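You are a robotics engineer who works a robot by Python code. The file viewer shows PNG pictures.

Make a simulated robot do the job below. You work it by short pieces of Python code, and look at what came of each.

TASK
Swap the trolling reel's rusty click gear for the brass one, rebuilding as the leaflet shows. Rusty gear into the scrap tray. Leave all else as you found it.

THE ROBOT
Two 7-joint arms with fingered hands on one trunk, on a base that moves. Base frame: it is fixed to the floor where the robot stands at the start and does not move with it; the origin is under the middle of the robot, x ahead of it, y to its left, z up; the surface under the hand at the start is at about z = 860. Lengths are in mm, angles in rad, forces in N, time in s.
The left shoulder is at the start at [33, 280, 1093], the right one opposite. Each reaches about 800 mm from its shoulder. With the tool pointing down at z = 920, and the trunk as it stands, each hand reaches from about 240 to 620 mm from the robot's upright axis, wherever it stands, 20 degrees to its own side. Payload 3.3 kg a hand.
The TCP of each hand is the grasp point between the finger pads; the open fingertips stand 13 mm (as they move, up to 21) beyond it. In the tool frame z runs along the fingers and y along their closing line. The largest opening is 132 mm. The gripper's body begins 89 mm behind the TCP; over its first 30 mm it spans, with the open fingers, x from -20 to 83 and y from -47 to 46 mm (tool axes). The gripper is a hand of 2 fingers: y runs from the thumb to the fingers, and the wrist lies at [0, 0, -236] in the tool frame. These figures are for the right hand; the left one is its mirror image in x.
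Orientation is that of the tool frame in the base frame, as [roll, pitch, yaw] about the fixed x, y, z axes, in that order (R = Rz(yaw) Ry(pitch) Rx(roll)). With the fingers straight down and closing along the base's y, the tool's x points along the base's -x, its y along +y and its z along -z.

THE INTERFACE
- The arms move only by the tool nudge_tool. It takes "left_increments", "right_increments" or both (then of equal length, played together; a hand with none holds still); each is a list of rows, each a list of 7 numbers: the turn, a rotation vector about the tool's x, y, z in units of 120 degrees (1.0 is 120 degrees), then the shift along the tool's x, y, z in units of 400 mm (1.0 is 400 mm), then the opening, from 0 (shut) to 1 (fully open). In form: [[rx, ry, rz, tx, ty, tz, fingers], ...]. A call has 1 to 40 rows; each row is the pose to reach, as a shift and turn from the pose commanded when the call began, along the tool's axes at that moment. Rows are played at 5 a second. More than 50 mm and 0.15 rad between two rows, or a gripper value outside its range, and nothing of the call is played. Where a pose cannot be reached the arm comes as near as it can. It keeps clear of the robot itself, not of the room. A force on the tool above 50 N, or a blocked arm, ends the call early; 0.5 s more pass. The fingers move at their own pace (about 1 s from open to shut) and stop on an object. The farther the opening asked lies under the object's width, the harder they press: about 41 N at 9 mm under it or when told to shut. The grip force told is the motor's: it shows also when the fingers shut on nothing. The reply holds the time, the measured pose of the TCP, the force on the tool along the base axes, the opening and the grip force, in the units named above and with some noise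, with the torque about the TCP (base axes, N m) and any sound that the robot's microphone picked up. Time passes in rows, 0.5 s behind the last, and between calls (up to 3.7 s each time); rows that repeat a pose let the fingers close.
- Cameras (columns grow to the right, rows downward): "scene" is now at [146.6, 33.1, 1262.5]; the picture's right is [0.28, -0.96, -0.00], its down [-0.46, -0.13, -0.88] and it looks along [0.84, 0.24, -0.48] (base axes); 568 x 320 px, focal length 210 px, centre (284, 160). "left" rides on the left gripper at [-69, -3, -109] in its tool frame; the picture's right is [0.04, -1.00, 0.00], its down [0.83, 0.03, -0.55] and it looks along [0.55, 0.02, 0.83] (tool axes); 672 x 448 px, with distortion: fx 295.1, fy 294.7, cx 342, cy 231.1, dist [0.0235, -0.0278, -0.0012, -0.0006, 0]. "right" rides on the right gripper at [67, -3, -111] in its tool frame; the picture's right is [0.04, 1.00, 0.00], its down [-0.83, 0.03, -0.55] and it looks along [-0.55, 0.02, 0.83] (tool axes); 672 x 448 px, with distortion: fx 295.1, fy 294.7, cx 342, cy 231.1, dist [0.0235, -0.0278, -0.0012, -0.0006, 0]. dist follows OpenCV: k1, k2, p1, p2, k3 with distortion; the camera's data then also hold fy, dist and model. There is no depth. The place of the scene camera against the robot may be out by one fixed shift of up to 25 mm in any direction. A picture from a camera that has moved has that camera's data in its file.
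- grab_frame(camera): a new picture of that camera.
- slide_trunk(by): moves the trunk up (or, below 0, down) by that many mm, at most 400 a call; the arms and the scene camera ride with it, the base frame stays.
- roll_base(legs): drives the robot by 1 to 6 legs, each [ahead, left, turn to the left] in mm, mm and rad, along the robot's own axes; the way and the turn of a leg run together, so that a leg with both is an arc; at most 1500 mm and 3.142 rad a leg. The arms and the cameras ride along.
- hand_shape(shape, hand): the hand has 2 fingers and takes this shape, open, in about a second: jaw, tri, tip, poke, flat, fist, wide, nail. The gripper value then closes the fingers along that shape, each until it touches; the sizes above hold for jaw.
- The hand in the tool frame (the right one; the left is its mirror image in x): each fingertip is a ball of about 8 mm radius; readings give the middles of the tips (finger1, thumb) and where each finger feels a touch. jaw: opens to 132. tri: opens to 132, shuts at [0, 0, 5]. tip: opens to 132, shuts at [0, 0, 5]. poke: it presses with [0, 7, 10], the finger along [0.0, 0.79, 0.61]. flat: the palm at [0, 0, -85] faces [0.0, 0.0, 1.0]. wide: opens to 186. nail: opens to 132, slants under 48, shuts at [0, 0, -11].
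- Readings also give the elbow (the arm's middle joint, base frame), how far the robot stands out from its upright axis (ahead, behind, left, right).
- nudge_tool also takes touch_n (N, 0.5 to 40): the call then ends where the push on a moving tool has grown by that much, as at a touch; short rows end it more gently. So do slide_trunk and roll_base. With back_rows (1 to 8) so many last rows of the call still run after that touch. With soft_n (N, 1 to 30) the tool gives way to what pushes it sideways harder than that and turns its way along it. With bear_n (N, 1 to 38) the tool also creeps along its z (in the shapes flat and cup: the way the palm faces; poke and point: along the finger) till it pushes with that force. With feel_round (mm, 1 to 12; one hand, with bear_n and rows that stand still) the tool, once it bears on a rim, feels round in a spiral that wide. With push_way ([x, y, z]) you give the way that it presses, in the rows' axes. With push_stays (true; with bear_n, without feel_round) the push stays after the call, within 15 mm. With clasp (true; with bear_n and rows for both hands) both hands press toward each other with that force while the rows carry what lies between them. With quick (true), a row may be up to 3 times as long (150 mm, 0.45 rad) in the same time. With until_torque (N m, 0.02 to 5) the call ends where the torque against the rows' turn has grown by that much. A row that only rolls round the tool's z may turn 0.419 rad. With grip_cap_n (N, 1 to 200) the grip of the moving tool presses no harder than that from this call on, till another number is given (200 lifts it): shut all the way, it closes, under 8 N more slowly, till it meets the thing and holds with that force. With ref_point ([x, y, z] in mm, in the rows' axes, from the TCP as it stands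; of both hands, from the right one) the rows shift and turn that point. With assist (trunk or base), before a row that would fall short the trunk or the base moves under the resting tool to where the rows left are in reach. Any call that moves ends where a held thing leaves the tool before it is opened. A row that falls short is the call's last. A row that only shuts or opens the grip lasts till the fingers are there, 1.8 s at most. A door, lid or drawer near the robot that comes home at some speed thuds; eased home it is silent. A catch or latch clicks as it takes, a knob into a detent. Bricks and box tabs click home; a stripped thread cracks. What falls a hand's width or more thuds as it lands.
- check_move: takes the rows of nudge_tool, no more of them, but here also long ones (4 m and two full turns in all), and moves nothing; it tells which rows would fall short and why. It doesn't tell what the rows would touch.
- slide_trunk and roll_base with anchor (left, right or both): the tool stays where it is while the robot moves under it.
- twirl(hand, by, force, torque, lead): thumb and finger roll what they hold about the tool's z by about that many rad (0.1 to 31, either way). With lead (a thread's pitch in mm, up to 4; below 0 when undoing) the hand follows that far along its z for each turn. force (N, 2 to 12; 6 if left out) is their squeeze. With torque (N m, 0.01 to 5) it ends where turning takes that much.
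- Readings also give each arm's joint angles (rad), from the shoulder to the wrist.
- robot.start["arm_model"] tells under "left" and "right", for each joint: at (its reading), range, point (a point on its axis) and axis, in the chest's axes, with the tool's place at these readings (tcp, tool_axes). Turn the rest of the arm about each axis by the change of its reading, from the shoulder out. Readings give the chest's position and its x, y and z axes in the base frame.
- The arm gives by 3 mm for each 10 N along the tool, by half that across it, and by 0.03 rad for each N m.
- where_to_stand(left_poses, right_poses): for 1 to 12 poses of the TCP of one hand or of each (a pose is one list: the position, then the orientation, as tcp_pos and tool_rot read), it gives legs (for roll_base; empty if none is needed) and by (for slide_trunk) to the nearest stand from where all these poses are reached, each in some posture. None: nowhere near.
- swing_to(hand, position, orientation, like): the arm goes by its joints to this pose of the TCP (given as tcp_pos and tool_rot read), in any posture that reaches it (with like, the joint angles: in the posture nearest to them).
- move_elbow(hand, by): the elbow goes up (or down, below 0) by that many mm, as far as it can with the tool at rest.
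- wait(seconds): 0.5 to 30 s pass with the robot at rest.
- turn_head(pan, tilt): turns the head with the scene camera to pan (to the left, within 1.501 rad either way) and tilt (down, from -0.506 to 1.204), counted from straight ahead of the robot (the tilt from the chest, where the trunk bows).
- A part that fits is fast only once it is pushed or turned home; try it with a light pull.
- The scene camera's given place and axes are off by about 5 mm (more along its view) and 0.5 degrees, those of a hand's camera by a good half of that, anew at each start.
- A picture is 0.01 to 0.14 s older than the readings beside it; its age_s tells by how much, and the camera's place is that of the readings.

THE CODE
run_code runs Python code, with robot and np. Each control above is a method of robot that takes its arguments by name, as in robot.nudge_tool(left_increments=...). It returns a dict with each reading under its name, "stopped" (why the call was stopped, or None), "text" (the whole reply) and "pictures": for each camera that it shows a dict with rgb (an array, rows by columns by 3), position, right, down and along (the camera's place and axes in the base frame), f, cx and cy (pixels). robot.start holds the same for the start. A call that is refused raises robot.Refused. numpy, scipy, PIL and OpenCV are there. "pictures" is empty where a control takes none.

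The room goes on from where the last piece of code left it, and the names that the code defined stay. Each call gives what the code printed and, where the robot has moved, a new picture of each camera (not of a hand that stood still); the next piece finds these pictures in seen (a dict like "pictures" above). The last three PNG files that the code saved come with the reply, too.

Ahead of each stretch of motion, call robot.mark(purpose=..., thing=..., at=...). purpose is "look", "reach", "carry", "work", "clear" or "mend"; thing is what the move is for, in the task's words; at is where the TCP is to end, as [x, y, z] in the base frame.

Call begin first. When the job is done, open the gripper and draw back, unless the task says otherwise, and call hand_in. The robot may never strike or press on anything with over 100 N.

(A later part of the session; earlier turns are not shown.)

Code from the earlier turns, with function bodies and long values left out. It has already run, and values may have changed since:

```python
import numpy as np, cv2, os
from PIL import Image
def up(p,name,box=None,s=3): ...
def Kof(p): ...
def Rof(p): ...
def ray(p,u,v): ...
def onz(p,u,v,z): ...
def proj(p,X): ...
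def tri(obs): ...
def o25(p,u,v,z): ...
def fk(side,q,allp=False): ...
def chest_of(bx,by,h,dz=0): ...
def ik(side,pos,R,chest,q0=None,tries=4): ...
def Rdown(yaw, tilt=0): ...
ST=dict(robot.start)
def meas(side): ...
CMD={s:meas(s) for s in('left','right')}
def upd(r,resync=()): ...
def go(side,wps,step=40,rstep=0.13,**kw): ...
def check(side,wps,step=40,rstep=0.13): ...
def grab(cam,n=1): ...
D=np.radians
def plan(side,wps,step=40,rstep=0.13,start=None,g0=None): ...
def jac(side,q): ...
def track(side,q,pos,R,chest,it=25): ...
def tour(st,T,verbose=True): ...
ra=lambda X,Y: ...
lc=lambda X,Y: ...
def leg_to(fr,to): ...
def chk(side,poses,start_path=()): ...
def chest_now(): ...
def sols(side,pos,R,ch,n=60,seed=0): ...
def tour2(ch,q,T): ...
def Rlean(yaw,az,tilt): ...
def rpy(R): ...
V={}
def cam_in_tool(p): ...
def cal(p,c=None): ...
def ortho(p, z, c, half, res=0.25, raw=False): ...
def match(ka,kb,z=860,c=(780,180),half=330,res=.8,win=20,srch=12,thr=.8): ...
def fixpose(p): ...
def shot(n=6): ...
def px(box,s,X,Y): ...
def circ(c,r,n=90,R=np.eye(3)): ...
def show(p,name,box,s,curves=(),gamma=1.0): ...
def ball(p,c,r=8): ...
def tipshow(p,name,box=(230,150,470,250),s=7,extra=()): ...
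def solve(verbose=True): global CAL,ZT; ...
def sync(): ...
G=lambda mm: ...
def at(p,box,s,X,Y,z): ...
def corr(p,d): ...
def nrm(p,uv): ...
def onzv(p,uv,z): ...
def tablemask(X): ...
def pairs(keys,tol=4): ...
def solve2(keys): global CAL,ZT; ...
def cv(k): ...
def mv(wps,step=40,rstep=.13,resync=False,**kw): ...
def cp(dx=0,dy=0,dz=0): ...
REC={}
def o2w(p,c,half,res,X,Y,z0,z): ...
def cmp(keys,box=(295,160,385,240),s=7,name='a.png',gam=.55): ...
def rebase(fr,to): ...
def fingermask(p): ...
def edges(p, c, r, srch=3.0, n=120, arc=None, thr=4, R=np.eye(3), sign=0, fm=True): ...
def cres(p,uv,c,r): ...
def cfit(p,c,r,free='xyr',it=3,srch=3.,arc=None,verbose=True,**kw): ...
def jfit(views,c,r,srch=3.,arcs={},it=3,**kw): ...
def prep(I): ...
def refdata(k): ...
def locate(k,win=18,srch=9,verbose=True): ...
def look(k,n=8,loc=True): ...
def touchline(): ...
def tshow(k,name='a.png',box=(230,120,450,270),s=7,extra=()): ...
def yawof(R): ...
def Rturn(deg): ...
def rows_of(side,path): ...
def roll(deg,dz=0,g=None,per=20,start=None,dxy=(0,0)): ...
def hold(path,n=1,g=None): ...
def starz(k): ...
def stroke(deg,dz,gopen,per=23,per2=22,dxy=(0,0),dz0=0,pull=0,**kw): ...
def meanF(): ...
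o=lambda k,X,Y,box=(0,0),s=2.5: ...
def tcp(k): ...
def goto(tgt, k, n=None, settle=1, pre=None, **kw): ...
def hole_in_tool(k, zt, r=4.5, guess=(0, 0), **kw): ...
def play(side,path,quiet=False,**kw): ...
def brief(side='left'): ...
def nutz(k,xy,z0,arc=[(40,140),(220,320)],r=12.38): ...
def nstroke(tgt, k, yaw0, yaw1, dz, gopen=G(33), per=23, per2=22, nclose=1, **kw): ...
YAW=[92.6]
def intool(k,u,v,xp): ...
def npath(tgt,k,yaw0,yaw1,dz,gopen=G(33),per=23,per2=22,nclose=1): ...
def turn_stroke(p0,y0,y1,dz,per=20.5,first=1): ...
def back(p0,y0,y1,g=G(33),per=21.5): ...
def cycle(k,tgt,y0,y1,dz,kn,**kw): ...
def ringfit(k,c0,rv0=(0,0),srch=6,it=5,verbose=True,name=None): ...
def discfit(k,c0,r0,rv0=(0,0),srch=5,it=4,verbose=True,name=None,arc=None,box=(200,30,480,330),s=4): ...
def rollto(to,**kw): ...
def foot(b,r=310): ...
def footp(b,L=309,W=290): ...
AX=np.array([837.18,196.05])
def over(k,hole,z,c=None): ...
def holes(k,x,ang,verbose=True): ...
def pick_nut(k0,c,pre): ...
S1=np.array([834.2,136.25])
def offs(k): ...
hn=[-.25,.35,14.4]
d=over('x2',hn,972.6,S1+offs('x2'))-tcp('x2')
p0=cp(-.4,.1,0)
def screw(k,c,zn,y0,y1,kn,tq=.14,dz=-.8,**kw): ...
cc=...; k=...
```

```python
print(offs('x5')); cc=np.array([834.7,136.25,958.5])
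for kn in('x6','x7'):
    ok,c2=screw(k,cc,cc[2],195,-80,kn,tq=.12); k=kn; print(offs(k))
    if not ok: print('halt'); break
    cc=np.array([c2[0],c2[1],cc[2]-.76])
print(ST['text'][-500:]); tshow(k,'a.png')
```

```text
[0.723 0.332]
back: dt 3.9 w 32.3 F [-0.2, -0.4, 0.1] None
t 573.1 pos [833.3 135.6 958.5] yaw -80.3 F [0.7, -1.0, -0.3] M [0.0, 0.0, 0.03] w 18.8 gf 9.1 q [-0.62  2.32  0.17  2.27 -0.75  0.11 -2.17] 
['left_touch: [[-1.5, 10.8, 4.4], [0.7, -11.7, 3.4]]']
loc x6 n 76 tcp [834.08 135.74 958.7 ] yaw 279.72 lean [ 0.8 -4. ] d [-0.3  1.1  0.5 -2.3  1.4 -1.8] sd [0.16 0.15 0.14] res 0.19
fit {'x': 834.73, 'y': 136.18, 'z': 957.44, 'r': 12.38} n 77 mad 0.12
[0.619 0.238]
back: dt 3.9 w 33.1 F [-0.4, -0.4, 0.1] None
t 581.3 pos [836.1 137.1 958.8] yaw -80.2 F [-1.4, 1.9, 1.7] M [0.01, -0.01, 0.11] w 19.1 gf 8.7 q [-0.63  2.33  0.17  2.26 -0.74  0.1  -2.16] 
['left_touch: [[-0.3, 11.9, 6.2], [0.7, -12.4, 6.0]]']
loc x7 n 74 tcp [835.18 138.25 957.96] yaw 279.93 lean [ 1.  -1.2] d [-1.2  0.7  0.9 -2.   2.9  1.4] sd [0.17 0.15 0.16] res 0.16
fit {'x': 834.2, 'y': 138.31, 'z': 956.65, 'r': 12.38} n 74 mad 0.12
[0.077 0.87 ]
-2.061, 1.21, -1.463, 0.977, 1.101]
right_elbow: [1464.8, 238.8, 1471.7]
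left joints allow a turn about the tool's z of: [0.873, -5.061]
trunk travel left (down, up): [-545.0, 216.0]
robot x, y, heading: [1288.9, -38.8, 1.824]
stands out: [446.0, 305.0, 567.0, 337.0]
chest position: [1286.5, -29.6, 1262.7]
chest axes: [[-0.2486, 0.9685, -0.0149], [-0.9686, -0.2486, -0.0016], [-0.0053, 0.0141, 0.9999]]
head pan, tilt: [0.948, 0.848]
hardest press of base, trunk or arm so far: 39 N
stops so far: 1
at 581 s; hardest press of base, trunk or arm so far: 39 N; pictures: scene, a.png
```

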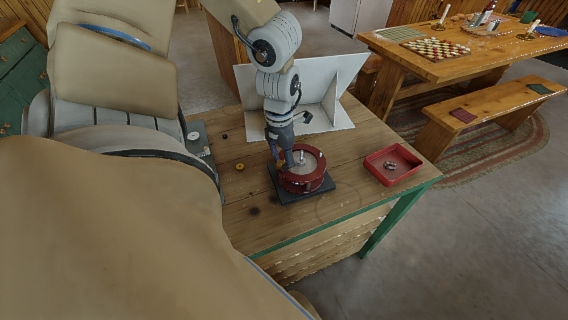

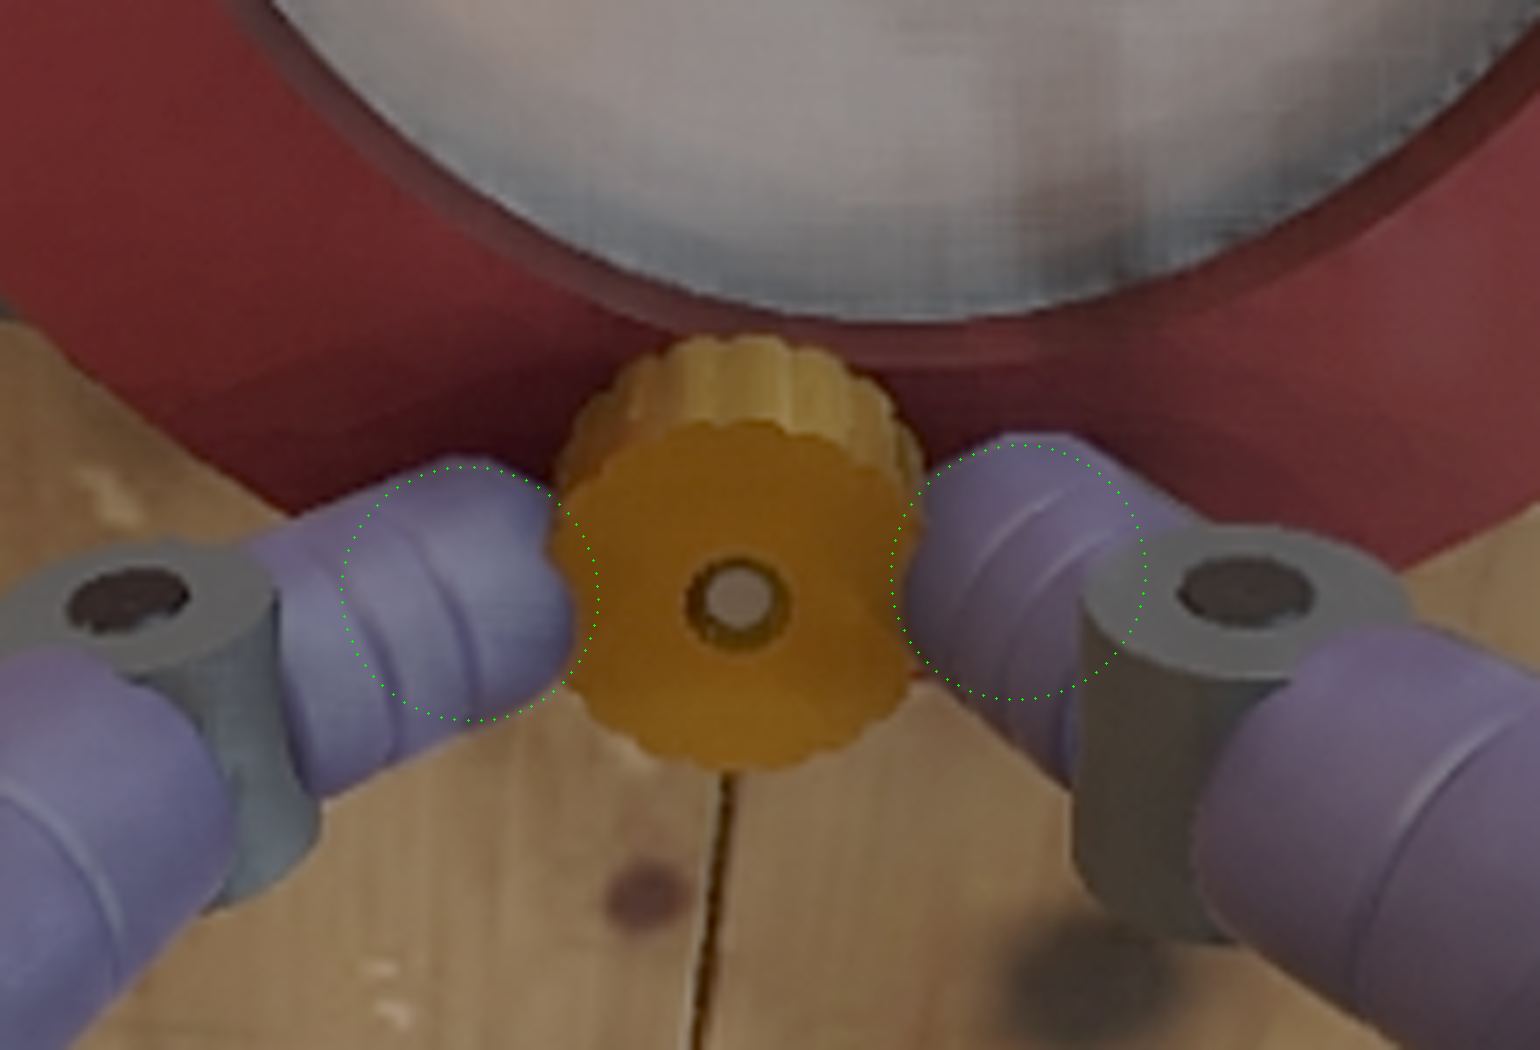

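```python
for k in('x4','x5','x6','x7'):
    print(k); cfit(cv(k),[836.7,196.6,943.5],72,'xy',srch=6); cfit(cv(k),[836.7,196.6,943.5],48,'xy',srch=6); cfit(cv(k),[837.2,196.6,985.62],2.98,'xy',srch=5)
Image.fromarray(np.hstack([V['x6']['rgb'],V['x7']['rgb']])).save('a.png')
ims=[show(V[k],None,bx,12,gamma=.6) for k,bx in(('n2G',(320,187,356,223)),('x6',(318,187,354,223)),('x7',(317,188,353,224)))]
Image.fromarray(np.hstack(ims)).save('b.png')
```

```text
x4
fit {'x': 836.96, 'y': 195.99, 'z': 943.5, 'r': 72.0} n 48 mad 0.07
fit {'x': 837.08, 'y': 198.51, 'z': 943.5, 'r': 48.0} n 38 mad 0.16
fit {'x': 837.88, 'y': 196.23, 'z': 985.62, 'r': 2.98} n 107 mad 0.12
x5
fit {'x': 836.89, 'y': 196.31, 'z': 943.5, 'r': 72.0} n 46 mad 0.12
fit {'x': 836.88, 'y': 199.14, 'z': 943.5, 'r': 48.0} n 40 mad 0.22
fit {'x': 837.93, 'y': 196.4, 'z': 985.62, 'r': 2.98} n 104 mad 0.12
x6
fit {'x': 836.83, 'y': 196.26, 'z': 943.5, 'r': 72.0} n 44 mad 0.06
fit {'x': 836.93, 'y': 198.93, 'z': 943.5, 'r': 48.0} n 38 mad 0.19
fit {'x': 837.85, 'y': 196.28, 'z': 985.62, 'r': 2.98} n 104 mad 0.12
x7
fit {'x': 837.27, 'y': 197.84, 'z': 943.5, 'r': 72.0} n 48 mad 0.16
fit {'x': 837.46, 'y': 197.31, 'z': 943.5, 'r': 48.0} n 63 mad 0.05
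fit {'x': 837.08, 'y': 197.48, 'z': 985.62, 'r': 2.98} n 68 mad 0.07
at 581 s; hardest press of base, trunk or arm so far: 39 N; pictures: a.png, b.png
```

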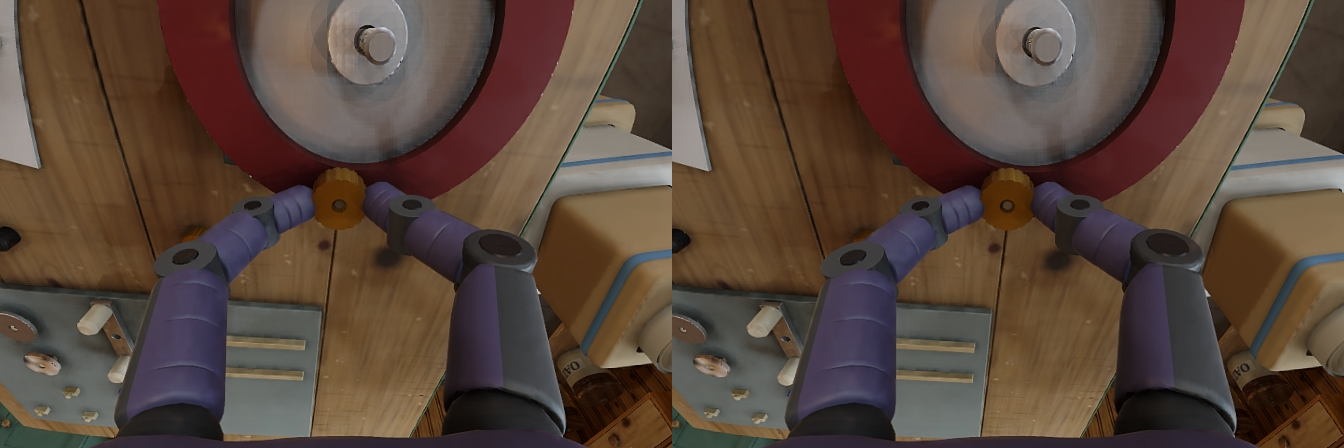

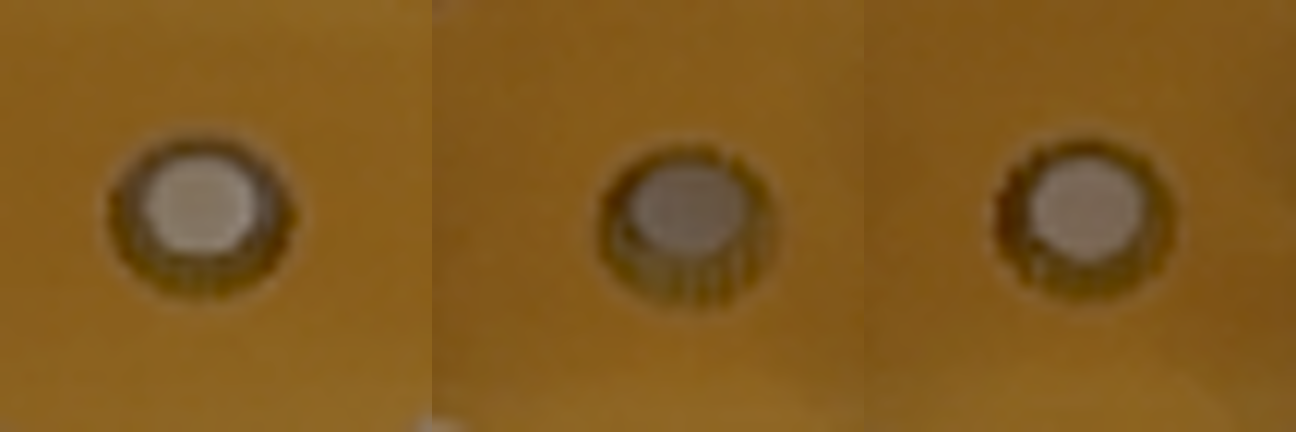

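```python
p0=cp(-.3,.4,0)
a=[(p0,Rdown(D(-80)),0)]*2+[(p0,Rdown(D(-80-2.5*i)),0) for i in range(1,6)]
play('left',hold(a,2),grip_cap_n=20,until_torque=.14); touchline(); YAW[0]=yawof(CMD['left'][1]); print(YAW)
look('x8',6); cfit(cv('x8'),[834.3,138,956.8],12.38,'xyz'); cfit(cv('x8'),[837,197.5,943.5],72,'xy',srch=6); cfit(cv('x8'),[837.2,197.5,985.62],2.98,'xy',srch=5)
cmp(['x7','x8'],box=(290,150,390,250),s=7,name='a.png',gam=.7)
```

```text
t 583.1 pos [835.9 136.9 958.6] yaw -92.4 F [1.7, 1.3, -0.5] M [-0.01, -0.03, 0.11] w 18.9 gf 20.1 q [-0.63  2.34  0.16  2.26 -0.73  0.11 -2.38] 
   | left_mean force: [1.68, 2.44, -0.03]
['left_touch: [[0.3, 12.9, 5.0], [0.1, -10.6, 4.1]]']
[np.float64(-92.5)]
loc x8 n 83 tcp [834.82 138.01 957.94] yaw 267.65 lean [ 3.8 -4.1] d [-0.4  0.7 -0.8 -1.3  1.6  0. ] sd [0.17 0.16 0.15] res 0.25
fit {'x': 833.99, 'y': 138.43, 'z': 957.0, 'r': 12.38} n 70 mad 0.11
fit {'x': 837.25, 'y': 197.66, 'z': 943.5, 'r': 72.0} n 45 mad 0.13
fit {'x': 836.41, 'y': 197.72, 'z': 985.62, 'r': 2.98} n 66 mad 0.08
at 583 s; hardest press of base, trunk or arm so far: 39 N; pictures: scene, left, a.png
```

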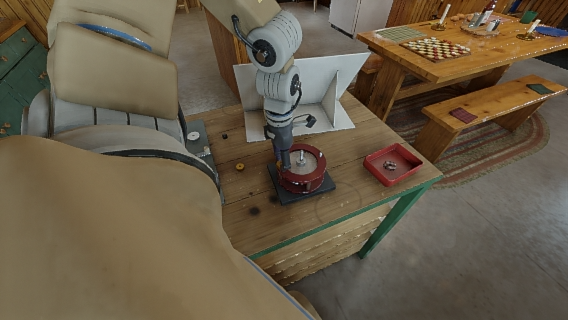

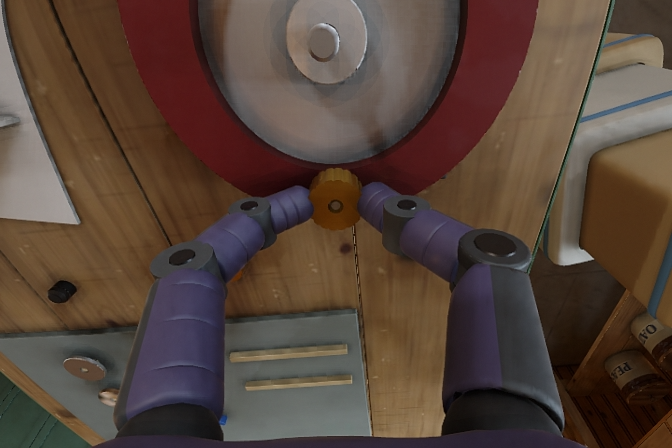

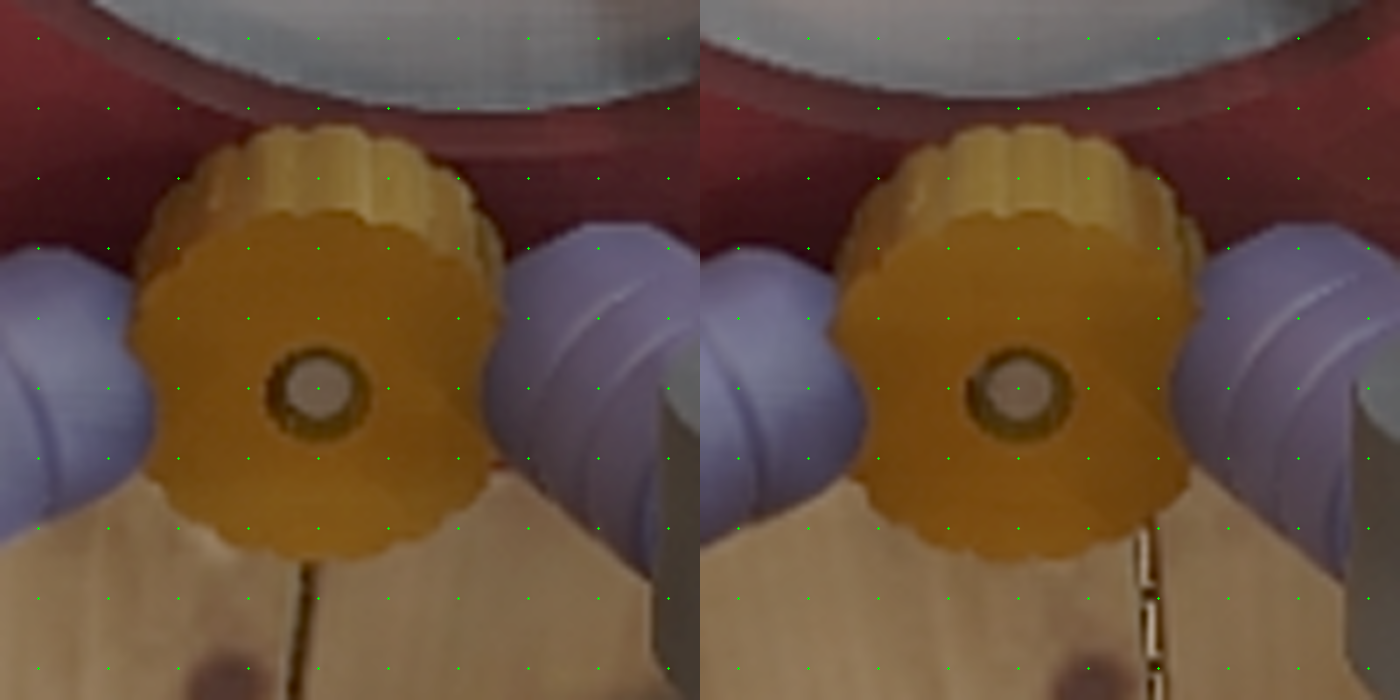

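```python
p0=cp(*(np.array([834.0,138.3,958.3])-tcp('x8')))
play('left',back(p0,-92.5,-30),quiet=True); print(ST['left_gripper_width'],ST['left_moment'])
a=[(p0,Rdown(D(-30)),0)]+[(p0,Rdown(D(-30-3.5*i)),0) for i in range(1,10)]
play('left',hold(a,2),grip_cap_n=24,until_torque=.2); touchline(); YAW[0]=yawof(CMD['left'][1]); print(YAW, ST['stopped'])
look('x9',6); cfit(cv('x9'),[834.3,138,956.8],12.38,'xyz'); cfit(cv('x9'),[837,197.5,943.5],72,'xy',srch=6); cfit(cv('x9'),[837.2,197.5,985.62],2.98,'xy',srch=5)
tshow('x9','a.png')
```

```text
34.2 [-0.01, -0.01, -0.02]
t 589.6 pos [833.5 137.1 957.4] yaw -61.1 F [0.1, -1.0, -0.3] M [0.04, -0.01, 0.1] w 19.7 gf 23.9 q [-0.64  2.32  0.18  2.26 -0.76  0.11 -1.83] 
   | left_mean force: [1.34, -1.15, -0.31]
['left_touch: [[0.0, 10.5, 4.2], [-0.5, -11.8, 4.0]]']
[np.float64(-61.50000000000001)] None
loc x9 n 39 tcp [833.38 137.92 958.05] yaw 298.92 lean [ 1.4 -4.5] d [-0.6 -0.3 -0.7 -1.2  1.1 -2. ] sd [0.17 0.17 0.13] res 0.20
fit {'x': 833.97, 'y': 138.09, 'z': 956.63, 'r': 12.38} n 74 mad 0.16
fit {'x': 837.21, 'y': 197.48, 'z': 943.5, 'r': 72.0} n 50 mad 0.10
fit {'x': 836.73, 'y': 198.31, 'z': 985.62, 'r': 2.98} n 102 mad 0.05
at 590 s; hardest press of base, trunk or arm so far: 39 N; pictures: scene, left, a.png
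```

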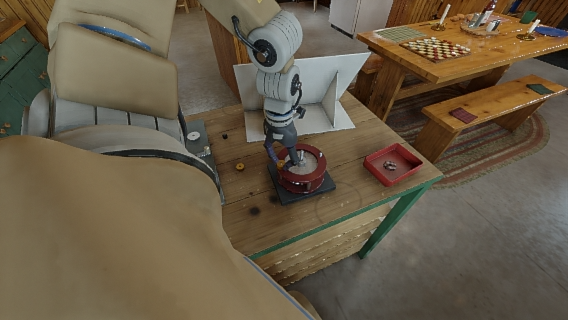

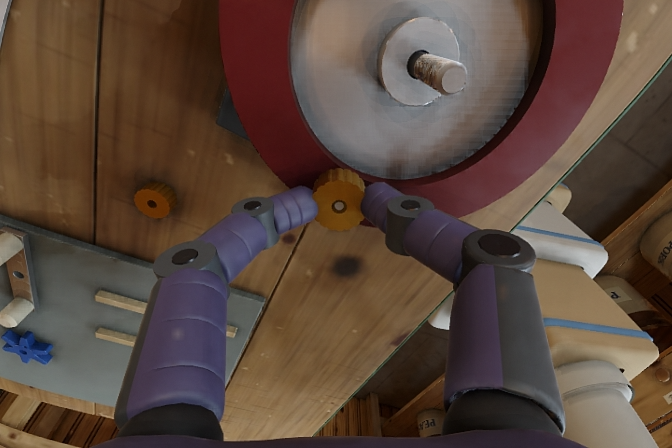

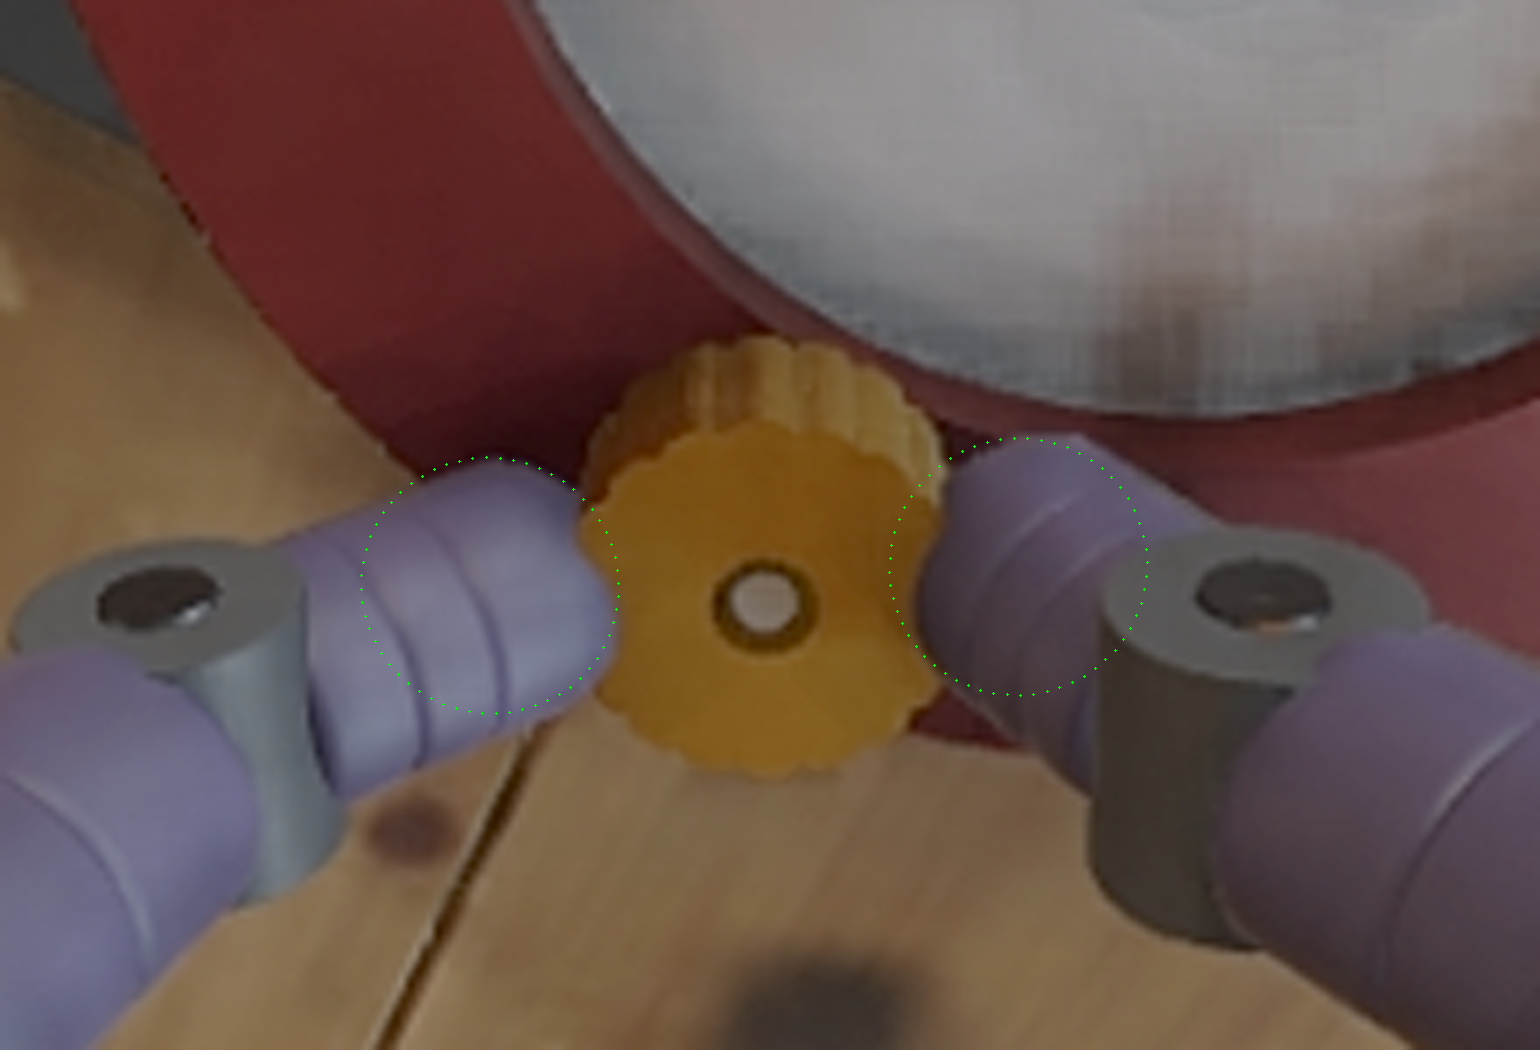

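```python
def depth(k,c,z=957):
    p=cv(k); t,_,_=cfit(p,[c[0],c[1],z],12.38,'xyz',verbose=False)
    t,_,_=cfit(p,[t[0],t[1],t[2]],12.38,'xy',verbose=False)
    h,rh,uvh=cfit(p,t,3.25,'xyr',srch=1.5,fm=False,verbose=False,sign=1)
    s,rs,uvs=cfit(p,h-[0,0,.6],2.0,'xyr',srch=1.6,fm=False,verbose=False,sign=-1)
    # stud top height if it lies on the hole's axis
    v=s-p['position']; a=v[:2]/np.linalg.norm(v[:2]); dz=((h-s)[:2]@a)/np.linalg.norm(v[:2])*v[2]
    print(k,'top',t.round(2),'hole r %.2f stud r %.2f'%(rh,rs),'stud below top %.2f'%(h[2]-(s[2]+dz)),len(uvh),len(uvs))
for k,c in(('n1G',[844.15,131.65]),('n1',[844.15,131.65]),('n1T',[844.1,131.7]),('n2G',[842,251.3]),('n2',[842,251.3]),('n2a',[842,251]),('x6',[834.7,136.2]),('x7',[834.2,138.3]),('x8',[834,138.4]),('x9',[834,138.1])):
    try: depth(k,c)
    except Exception as e: print(k,e)
ims=[]
for k,c in(('n1G',[844.15,131.65,957]),('n2G',[842,251.3,957]),('x7',[834.2,138.3,956.65]),('x8',[834,138.43,957]),('x9',[833.97,138.09,956.63])):
    u=proj(cv(k),[c])[0].round().astype(int); ims.append(show(V[k],None,(u[0]-12,u[1]-12,u[0]+12,u[1]+12),13,gamma=.6))
Image.fromarray(np.hstack(ims)).save('a.png'); print(ST.get('heard'))
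```

```text
n1G top [844.17 131.65 957.04] hole r 3.33 stud r 1.98 stud below top 0.78 120 120
n1 top [844.03 131.65 956.84] hole r 3.35 stud r 1.97 stud below top 0.59 120 120
n1T top [844.01 131.75 957.58] hole r 3.36 stud r 1.93 stud below top 1.30 120 120
n2G top [841.96 251.53 957.45] hole r 3.34 stud r 1.93 stud below top 0.87 120 120
n2 top [842.12 251.54 957.48] hole r 3.36 stud r 1.98 stud below top 0.69 120 120
n2a top [842.09 250.9  957.87] hole r 3.33 stud r 2.00 stud below top 1.69 120 65
x6 top [834.73 136.18 957.45] hole r 3.35 stud r 1.83 stud below top 1.34 120 120
x7 top [834.2  138.32 956.66] hole r 3.33 stud r 1.95 stud below top 0.78 120 120
x8 top [833.99 138.43 957.01] hole r 3.34 stud r 1.95 stud below top 0.69 120 120
x9 top [833.97 138.09 956.63] hole r 3.35 stud r 1.98 stud below top 0.66 120 120
thud
at 590 s; hardest press of base, trunk or arm so far: 39 N; pictures: a.png
```

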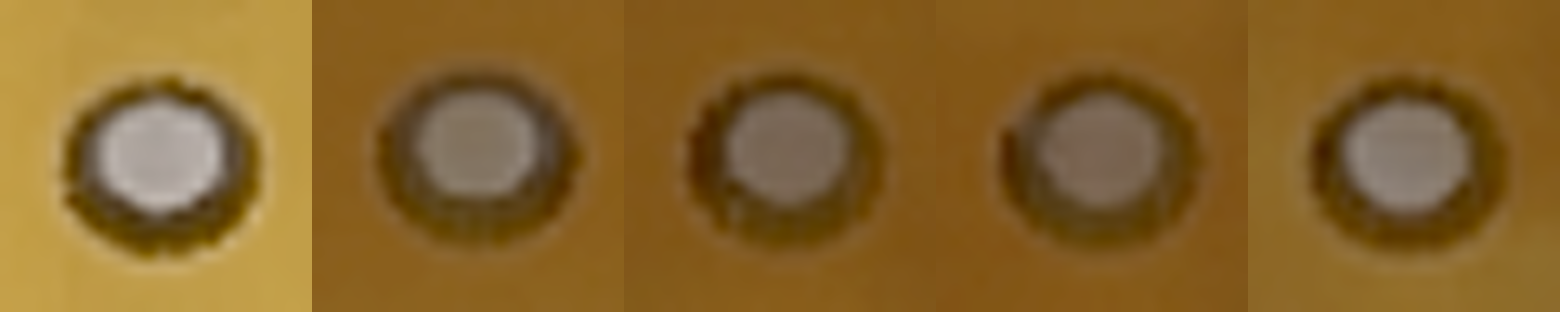

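```python
p=robot.grab_frame(camera='left')['pictures']['left']; Image.fromarray(cv2.resize(p['rgb'],None,fx=2,fy=2,interpolation=cv2.INTER_CUBIC)).save('a.png')
p=robot.grab_frame(camera='scene')['pictures']['scene']; Image.fromarray(cv2.resize(p['rgb'],None,fx=2.5,fy=2.5,interpolation=cv2.INTER_CUBIC)).save('b.png')
print(list(V.keys())[-60:])
```

```text
['rP', 'rD', 'rU', 's0', 'sH', 'sP', 'g0', 'g1', 'gG', 'gH', 'gL', 'gM', 'gN', 't0', 'tD', 'tU', 'q0', 'q1', 'qG', 'qH', 'qL', 'q2', 'q3', 'q4', 'q5', 'q6', 'q7', 'q8', 'u0', 'uG', 'uH', 'uH2', 'u1', 'u2', 'u3', 'u4', 'u5', 'u6', 'v0', 'vG', 'vH', 'v1', 'v2', 'v3', 'v4', 'v5', 'v6', 'v7', 'x0', 'xG', 'xH', 'x1', 'x2', 'x3', 'x4', 'x5', 'x6', 'x7', 'x8', 'x9']
at 590 s; hardest press of base, trunk or arm so far: 39 N; pictures: a.png, b.png
```

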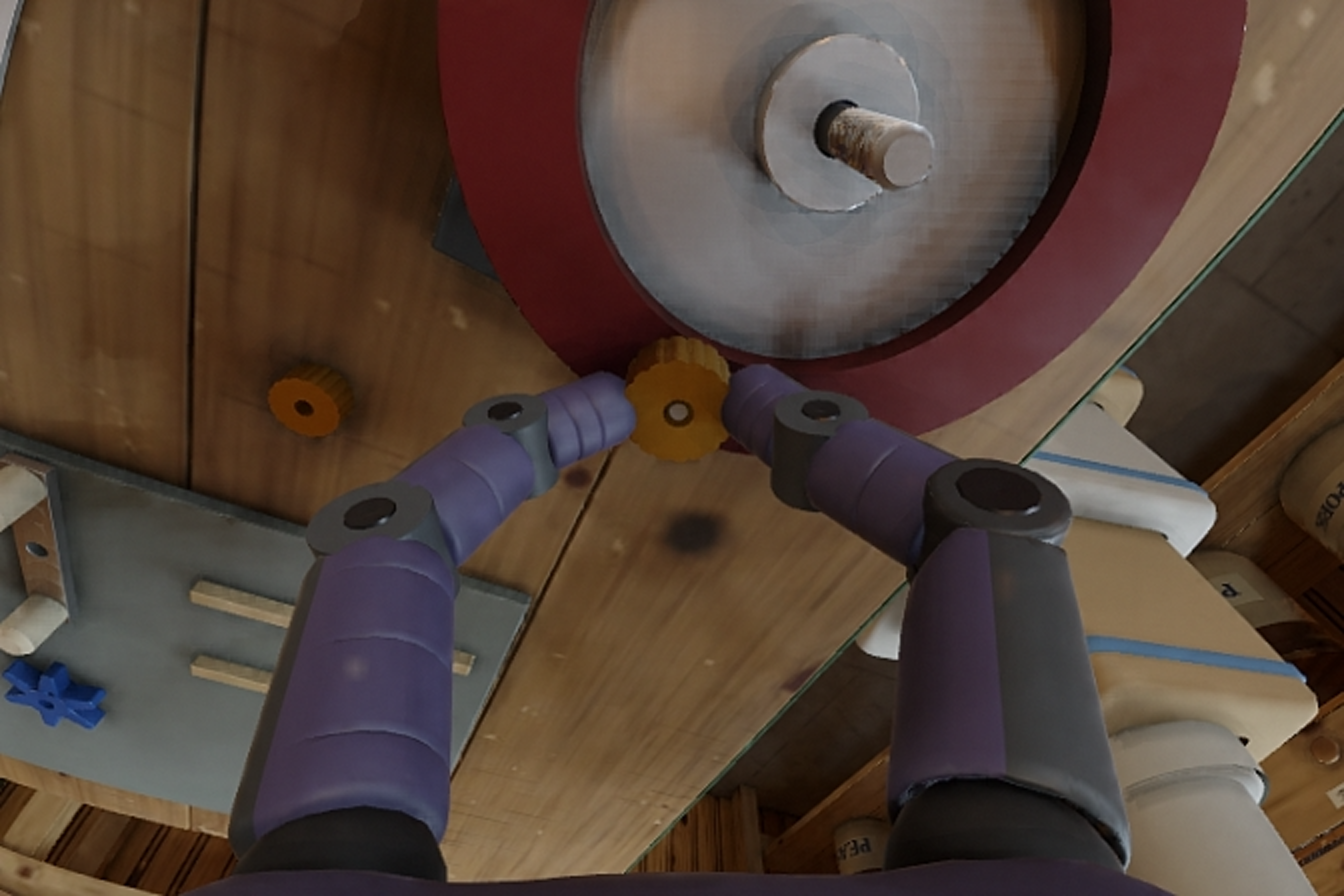

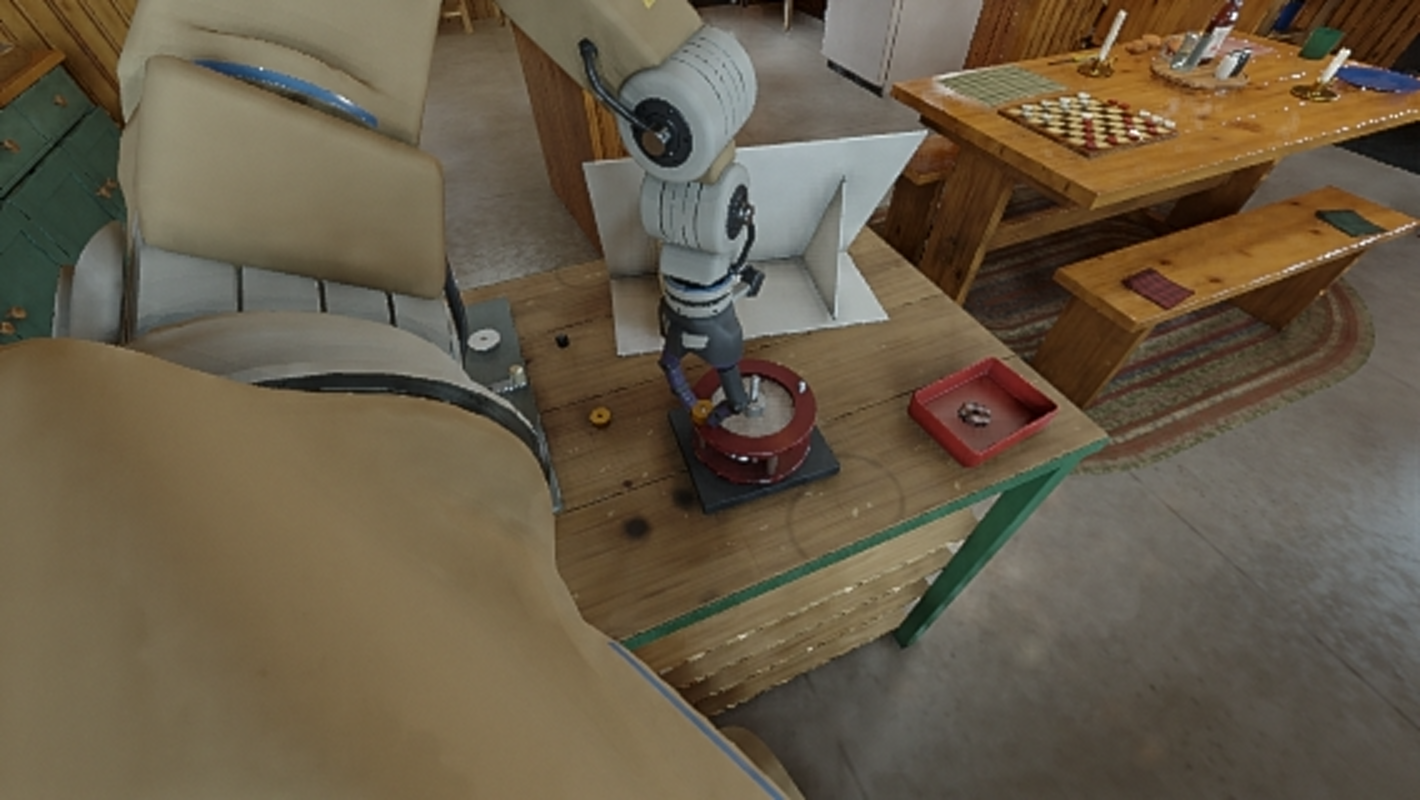

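```python
print(type(REC), len(REC)); 
try:
    print(REC if len(str(REC))<1500 else str(REC)[:1500])
except Exception as e: print(e)
print(ST['text'])
print([ (k,round(yawof(V[k]['R']))) for k in V if k[0] in 'nmx'])
```

```text
<class 'dict'> 10
{'cap_on': {'cmd': array([842.14, 191.22, 991.  ])}, 'handle': {'tcp': array([842.77, 191.81, 991.56]), 'yaw': 181.2, 'park': array([627, -95, 891])}, 'star': {'park': array([ 624.196, -219.137,  884.092]), 'yaw': np.float64(145.016059934509)}, 'w1': {'tcp': array([843.417, 191.366, 960.25 ]), 'yaw': 91.26, 'park': array([528.5, -89.7, 883.6])}, 'w2': {'tcp': array([842.465, 190.339, 956.786]), 'yaw': 91.26, 'park': array([ 530.4, -154.3,  884.4])}, 'n1': {'park': array([788.969,  44.804, 874.394]), 'yaw': 91.4, 'c': array([788.256,  45.311, 873.092])}, 'n2': {'park': array([728.744,  34.398, 874.47 ]), 'yaw': 91.3, 'c': array([727.995,  35.108, 873.481])}, 'ring': {'tcp': array([837.261, 197.139, 941.654]), 'yaw': 86.2, 'park': array([ 756.054, -116.095,  883.478]), 'c': array([ 753.862, -115.75 ,  884.314]), 'parkyaw': 90.1}, 'spool': {'tcp': array([837.161, 195.448, 948.179]), 'yaw': 86.2, 'park': array([ 739.167, -262.327,  916.809]), 'parkyaw': 91.1, 'parkcmd': array([ 740. , -262. ,  916.3]), 'c': array([ 739.152, -263.385,  902.93 ])}, 'gear': {'tcp': array([837.16 , 195.813, 904.212]), 'yaw': 143.3}}
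clock: 589.6
left_tcp_pos: [833.5, 137.1, 957.4]
left_tool_rot: [-3.141, -0.004, -1.066]
left_wrist_force: [0.1, -1.0, -0.3]
left_mean force: [1.34, -1.15, -0.31]
left_moment: [0.04, -0.01, 0.1]
left_gripper_width: 19.7
left_finger_force: 23.9
left_shape: jaw
left_fingertips: [[-0.6, 16.6, 4.3], [-0.5, -16.5, 4.3]]
left_touch: [[0.0, 10.5, 4.2], [-0.5, -11.8, 4.0]]
left_joint angles: [-0.641, 2.318, 0.182, 2.257, -0.757, 0.108, -1.834]
left_elbow: [773.9, 3.5, 1408.1]
right_tcp_pos: [1289.6, 374.1, 1206.1]
right_tool_rot: [-3.137, -0.008, -1.318]
right_wrist_force: [0.5, 0.5, -0.8]
right_mean force: [-0.02, 0.06, 0.33]
right_moment: [0.0, -0.02, 0.01]
right_gripper_width: 132.0
right_finger_force: 0.0
right_shape: jaw
right_fingertips: [[0.2, 74.4, 4.2], [-0.3, -73.7, 4.6]]
right_joint angles: [2.436, -0.066, -2.065, 1.208, -1.463, 0.979, 1.1]
right_elbow: [1464.2, 237.9, 1473.1]
left joints allow a turn about the tool's z of: [1.047, -4.887]
trunk travel left (down, up): [-545.0, 216.0]
robot x, y, heading: [1288.9, -38.8, 1.824]
stands out: [446.0, 305.0, 569.0, 337.0]
chest position: [1287.6, -29.2, 1262.2]
chest axes: [[-0.2486, 0.9685, -0.0144], [-0.9686, -0.2487, -0.0017], [-0.0052, 0.0135, 0.9999]]
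head pan, tilt: [0.948, 0.848]
hardest press of base, trunk or arm so far: 39 N
stops so far: 1
[('m1', 90), ('n1', 91), ('n1G', 91), ('n1T', 93), ('n1a', -160), ('n1b', -160), ('n1c', -160), ('n1L', -160), ('n1P', 91), ('n1D', 91), ('n1U', 91), ('n2', -90), ('n2G', -90), ('n2a', -155), ('n2b', -155), ('n2c', -155), ('n2d', -155), ('n2e', -155), ('n2f', -70), ('n2g', -170), ('n2h', -170), ('n2i', -170), ('n2j', -170), ('n2P', 91), ('n2D', 91), ('n2U', 91), ('x0', -170), ('xG', -170), ('xH', -170), ('x1', -170), ('x2', -170), ('x3', -170), ('x4', -70), ('x5', -80), ('x6', -80), ('x7', -80), ('x8', -92), ('x9', -61)]
at 590 s; hardest press of base, trunk or arm so far: 39 N; pictures: none, as the robot has not moved
```

```python
robot.mark(purpose='work',thing='near knurled nut',at=[833.4,137.9,958.0])
p0=cp(); y0=YAW[0]; y1=y0-27
path=[(p0,Rdown(D(y0+(y1-y0)*i/6)),0) for i in range(1,7)]
r=play('left',hold(path,2),until_torque=.06); touchline(); print(r.get('heard'))
look('x10',8); YAW[0]=yawof(CMD['left'][1]); print(YAW,tcp('x10'),yawof(V['x10']['R']))
depth('x10',(834,138.2)); cmp(['x9','x10'],box=(300,160,380,240),s=9)
```

```text
t 592.0 pos [833.1 137.3 957.4] yaw -88.1 F [1.8, -0.3, -0.7] M [0.0, 0.0, 0.17] w 19.3 gf 23.8 q [-0.64  2.34  0.16  2.25 -0.74  0.12 -2.3 ] STOP stopped in row 8 (left hand): the torque grew by the amount asked; the commanded pose is now the measured one
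   | left_mean force: [1.55, 0.49, 0.26]
['left_touch: [[0.5, 10.7, 4.1], [-0.1, -12.0, 4.1]]']
None
loc x10 n 83 tcp [833.14 138.01 957.97] yaw 271.97 lean [ 0.9 -7.7] d [ 0.   0.7 -1.5  0.   0.6 -1.4] sd [0.16 0.15 0.13] res 0.24
[np.float64(-88.1209088911206)] [833.141 138.01  957.969] -87.94390423408387
x10 top [833.84 138.18 956.88] hole r 3.34 stud r 1.97 stud below top 0.64 120 120
at 592 s; hardest press of base, trunk or arm so far: 39 N; pictures: scene, left, a.png
```

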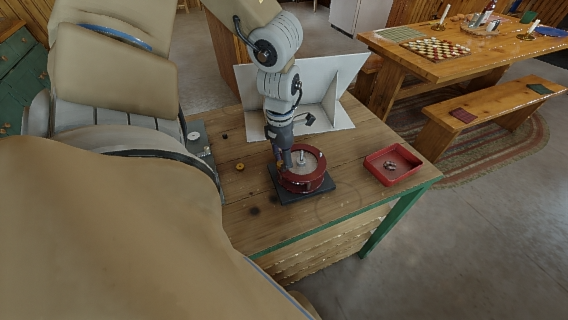

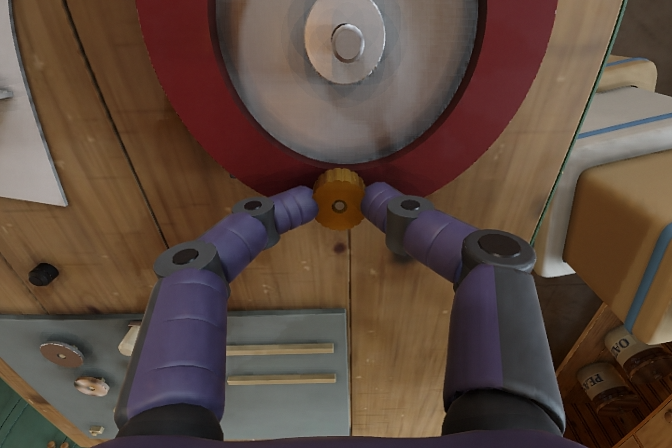

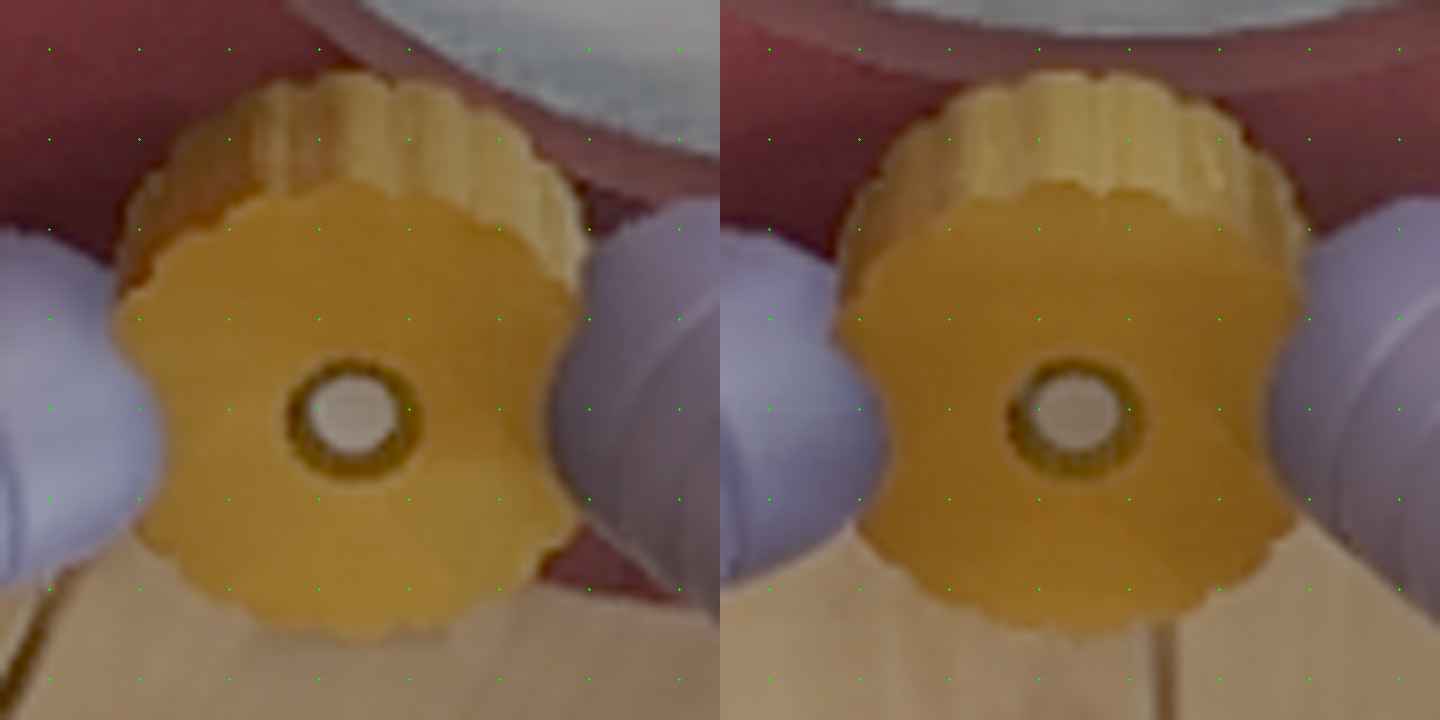

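```python
a,_,_=cfit(cv('x10'),[837,197.7,985.62],2.98,'xy',srch=2)
a9,_,_=cfit(cv('x9'),[837,197.7,985.62],2.98,'xy',srch=2)
for k in ['x5','x6','x7','x8']: cfit(cv(k),[837,197.7,985.62],2.98,'xy',srch=2)
for k in ['x1','x2','x3','x4']:
    try: cfit(cv(k),[837,197,985.62],2.98,'xy',srch=2)
    except Exception as e: print(k,e)
print(tcp('n2U'),tcp('n2P'),tcp('x0'),tcp('xG'),tcp('xH'),tcp('x1'),tcp('x2'),tcp('x3'))
wps=[dict(g=G(38),n=1),dict(p=cp(0,0,16),R=Rdown(D(-80)),n=1),dict(p=[790,85,972],R=Rdown(D(-10)),turn=-1),dict(p=[735,42,925],R=Rdown(D(66)),turn=-1),dict(p=[728.5,34.5,892],R=Rdown(D(91)),turn=-1)]
print(len(plan('left',wps,rstep=.146)));check('left',wps,rstep=.146)
```

```text
fit {'x': 837.0, 'y': 198.18, 'z': 985.62, 'r': 2.98} n 104 mad 0.11
fit {'x': 836.75, 'y': 198.29, 'z': 985.62, 'r': 2.98} n 100 mad 0.05
fit {'x': 837.08, 'y': 197.4, 'z': 985.62, 'r': 2.98} n 55 mad 0.12
fit {'x': 837.38, 'y': 197.24, 'z': 985.62, 'r': 2.98} n 57 mad 0.08
fit {'x': 837.2, 'y': 197.57, 'z': 985.62, 'r': 2.98} n 70 mad 0.12
fit {'x': 837.17, 'y': 197.45, 'z': 985.62, 'r': 2.98} n 66 mad 0.08
fit {'x': 837.25, 'y': 195.83, 'z': 985.62, 'r': 2.98} n 88 mad 0.05
fit {'x': 837.19, 'y': 196.02, 'z': 985.62, 'r': 2.98} n 92 mad 0.03
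fit {'x': 837.44, 'y': 195.65, 'z': 985.62, 'r': 2.98} n 95 mad 0.05
fit {'x': 837.14, 'y': 197.1, 'z': 985.62, 'r': 2.98} n 69 mad 0.11
[728.89   37.772 916.429] [727.77   34.543 882.331] [789.101  45.581 892.601] [787.963  45.391 874.573] [787.764  45.583 874.399] [834.751 135.536 975.293] [833.844 135.987 972.226] [834.576 135.758 961.343]
24
every row is in reach
left fingertips at the last pose, as now bent (base frame): [[743.0, 35.0, 889.0], [710.0, 35.0, 889.0]]
at 592 s; hardest press of base, trunk or arm so far: 39 N; pictures: scene
```

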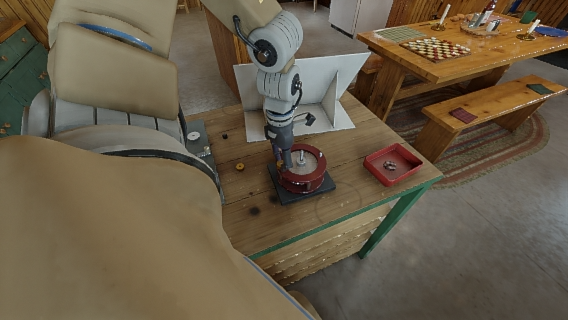

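```python
robot.mark(purpose='reach',thing='second knurled nut',at=[728,35.1,874.6])
mv(wps+[dict(n=1)],rstep=.146,grip_cap_n=8)
p=look('y0'); c,_,_=cfit(p,[728,35.1,873.4],12.38,'xy'); tshow('y0')
```

```text
t 597.9 pos [727.5  34.6 892.1] yaw 90.9 F [-0.2, 0.5, -0.2] M [0.03, 0.03, -0.01] w 37.7 gf 0.0 q [-0.09  1.85 -0.52  2.06 -0.9  -0.03  0.18] 
   cam-tcp [728.79  34.62 892.29] yaw 91.07 lean [-5.2  1. ] cmd [728.5  34.5 892. ] tips [[0.1, 27.1, 4.7], [-0.1, -27.7, 5.3]]
loc y0 n 70 tcp [727.83  35.12 892.63] yaw 91.15 lean [-5.3 -0. ] d [-1.   0.5  0.3 -1.   0.1  1.4] sd [0.06 0.05 0.06] res 0.33
fit {'x': 728.02, 'y': 35.05, 'z': 873.4, 'r': 12.38} n 120 mad 0.12
at 598 s; hardest press of base, trunk or arm so far: 39 N; pictures: scene, left, a.png
```

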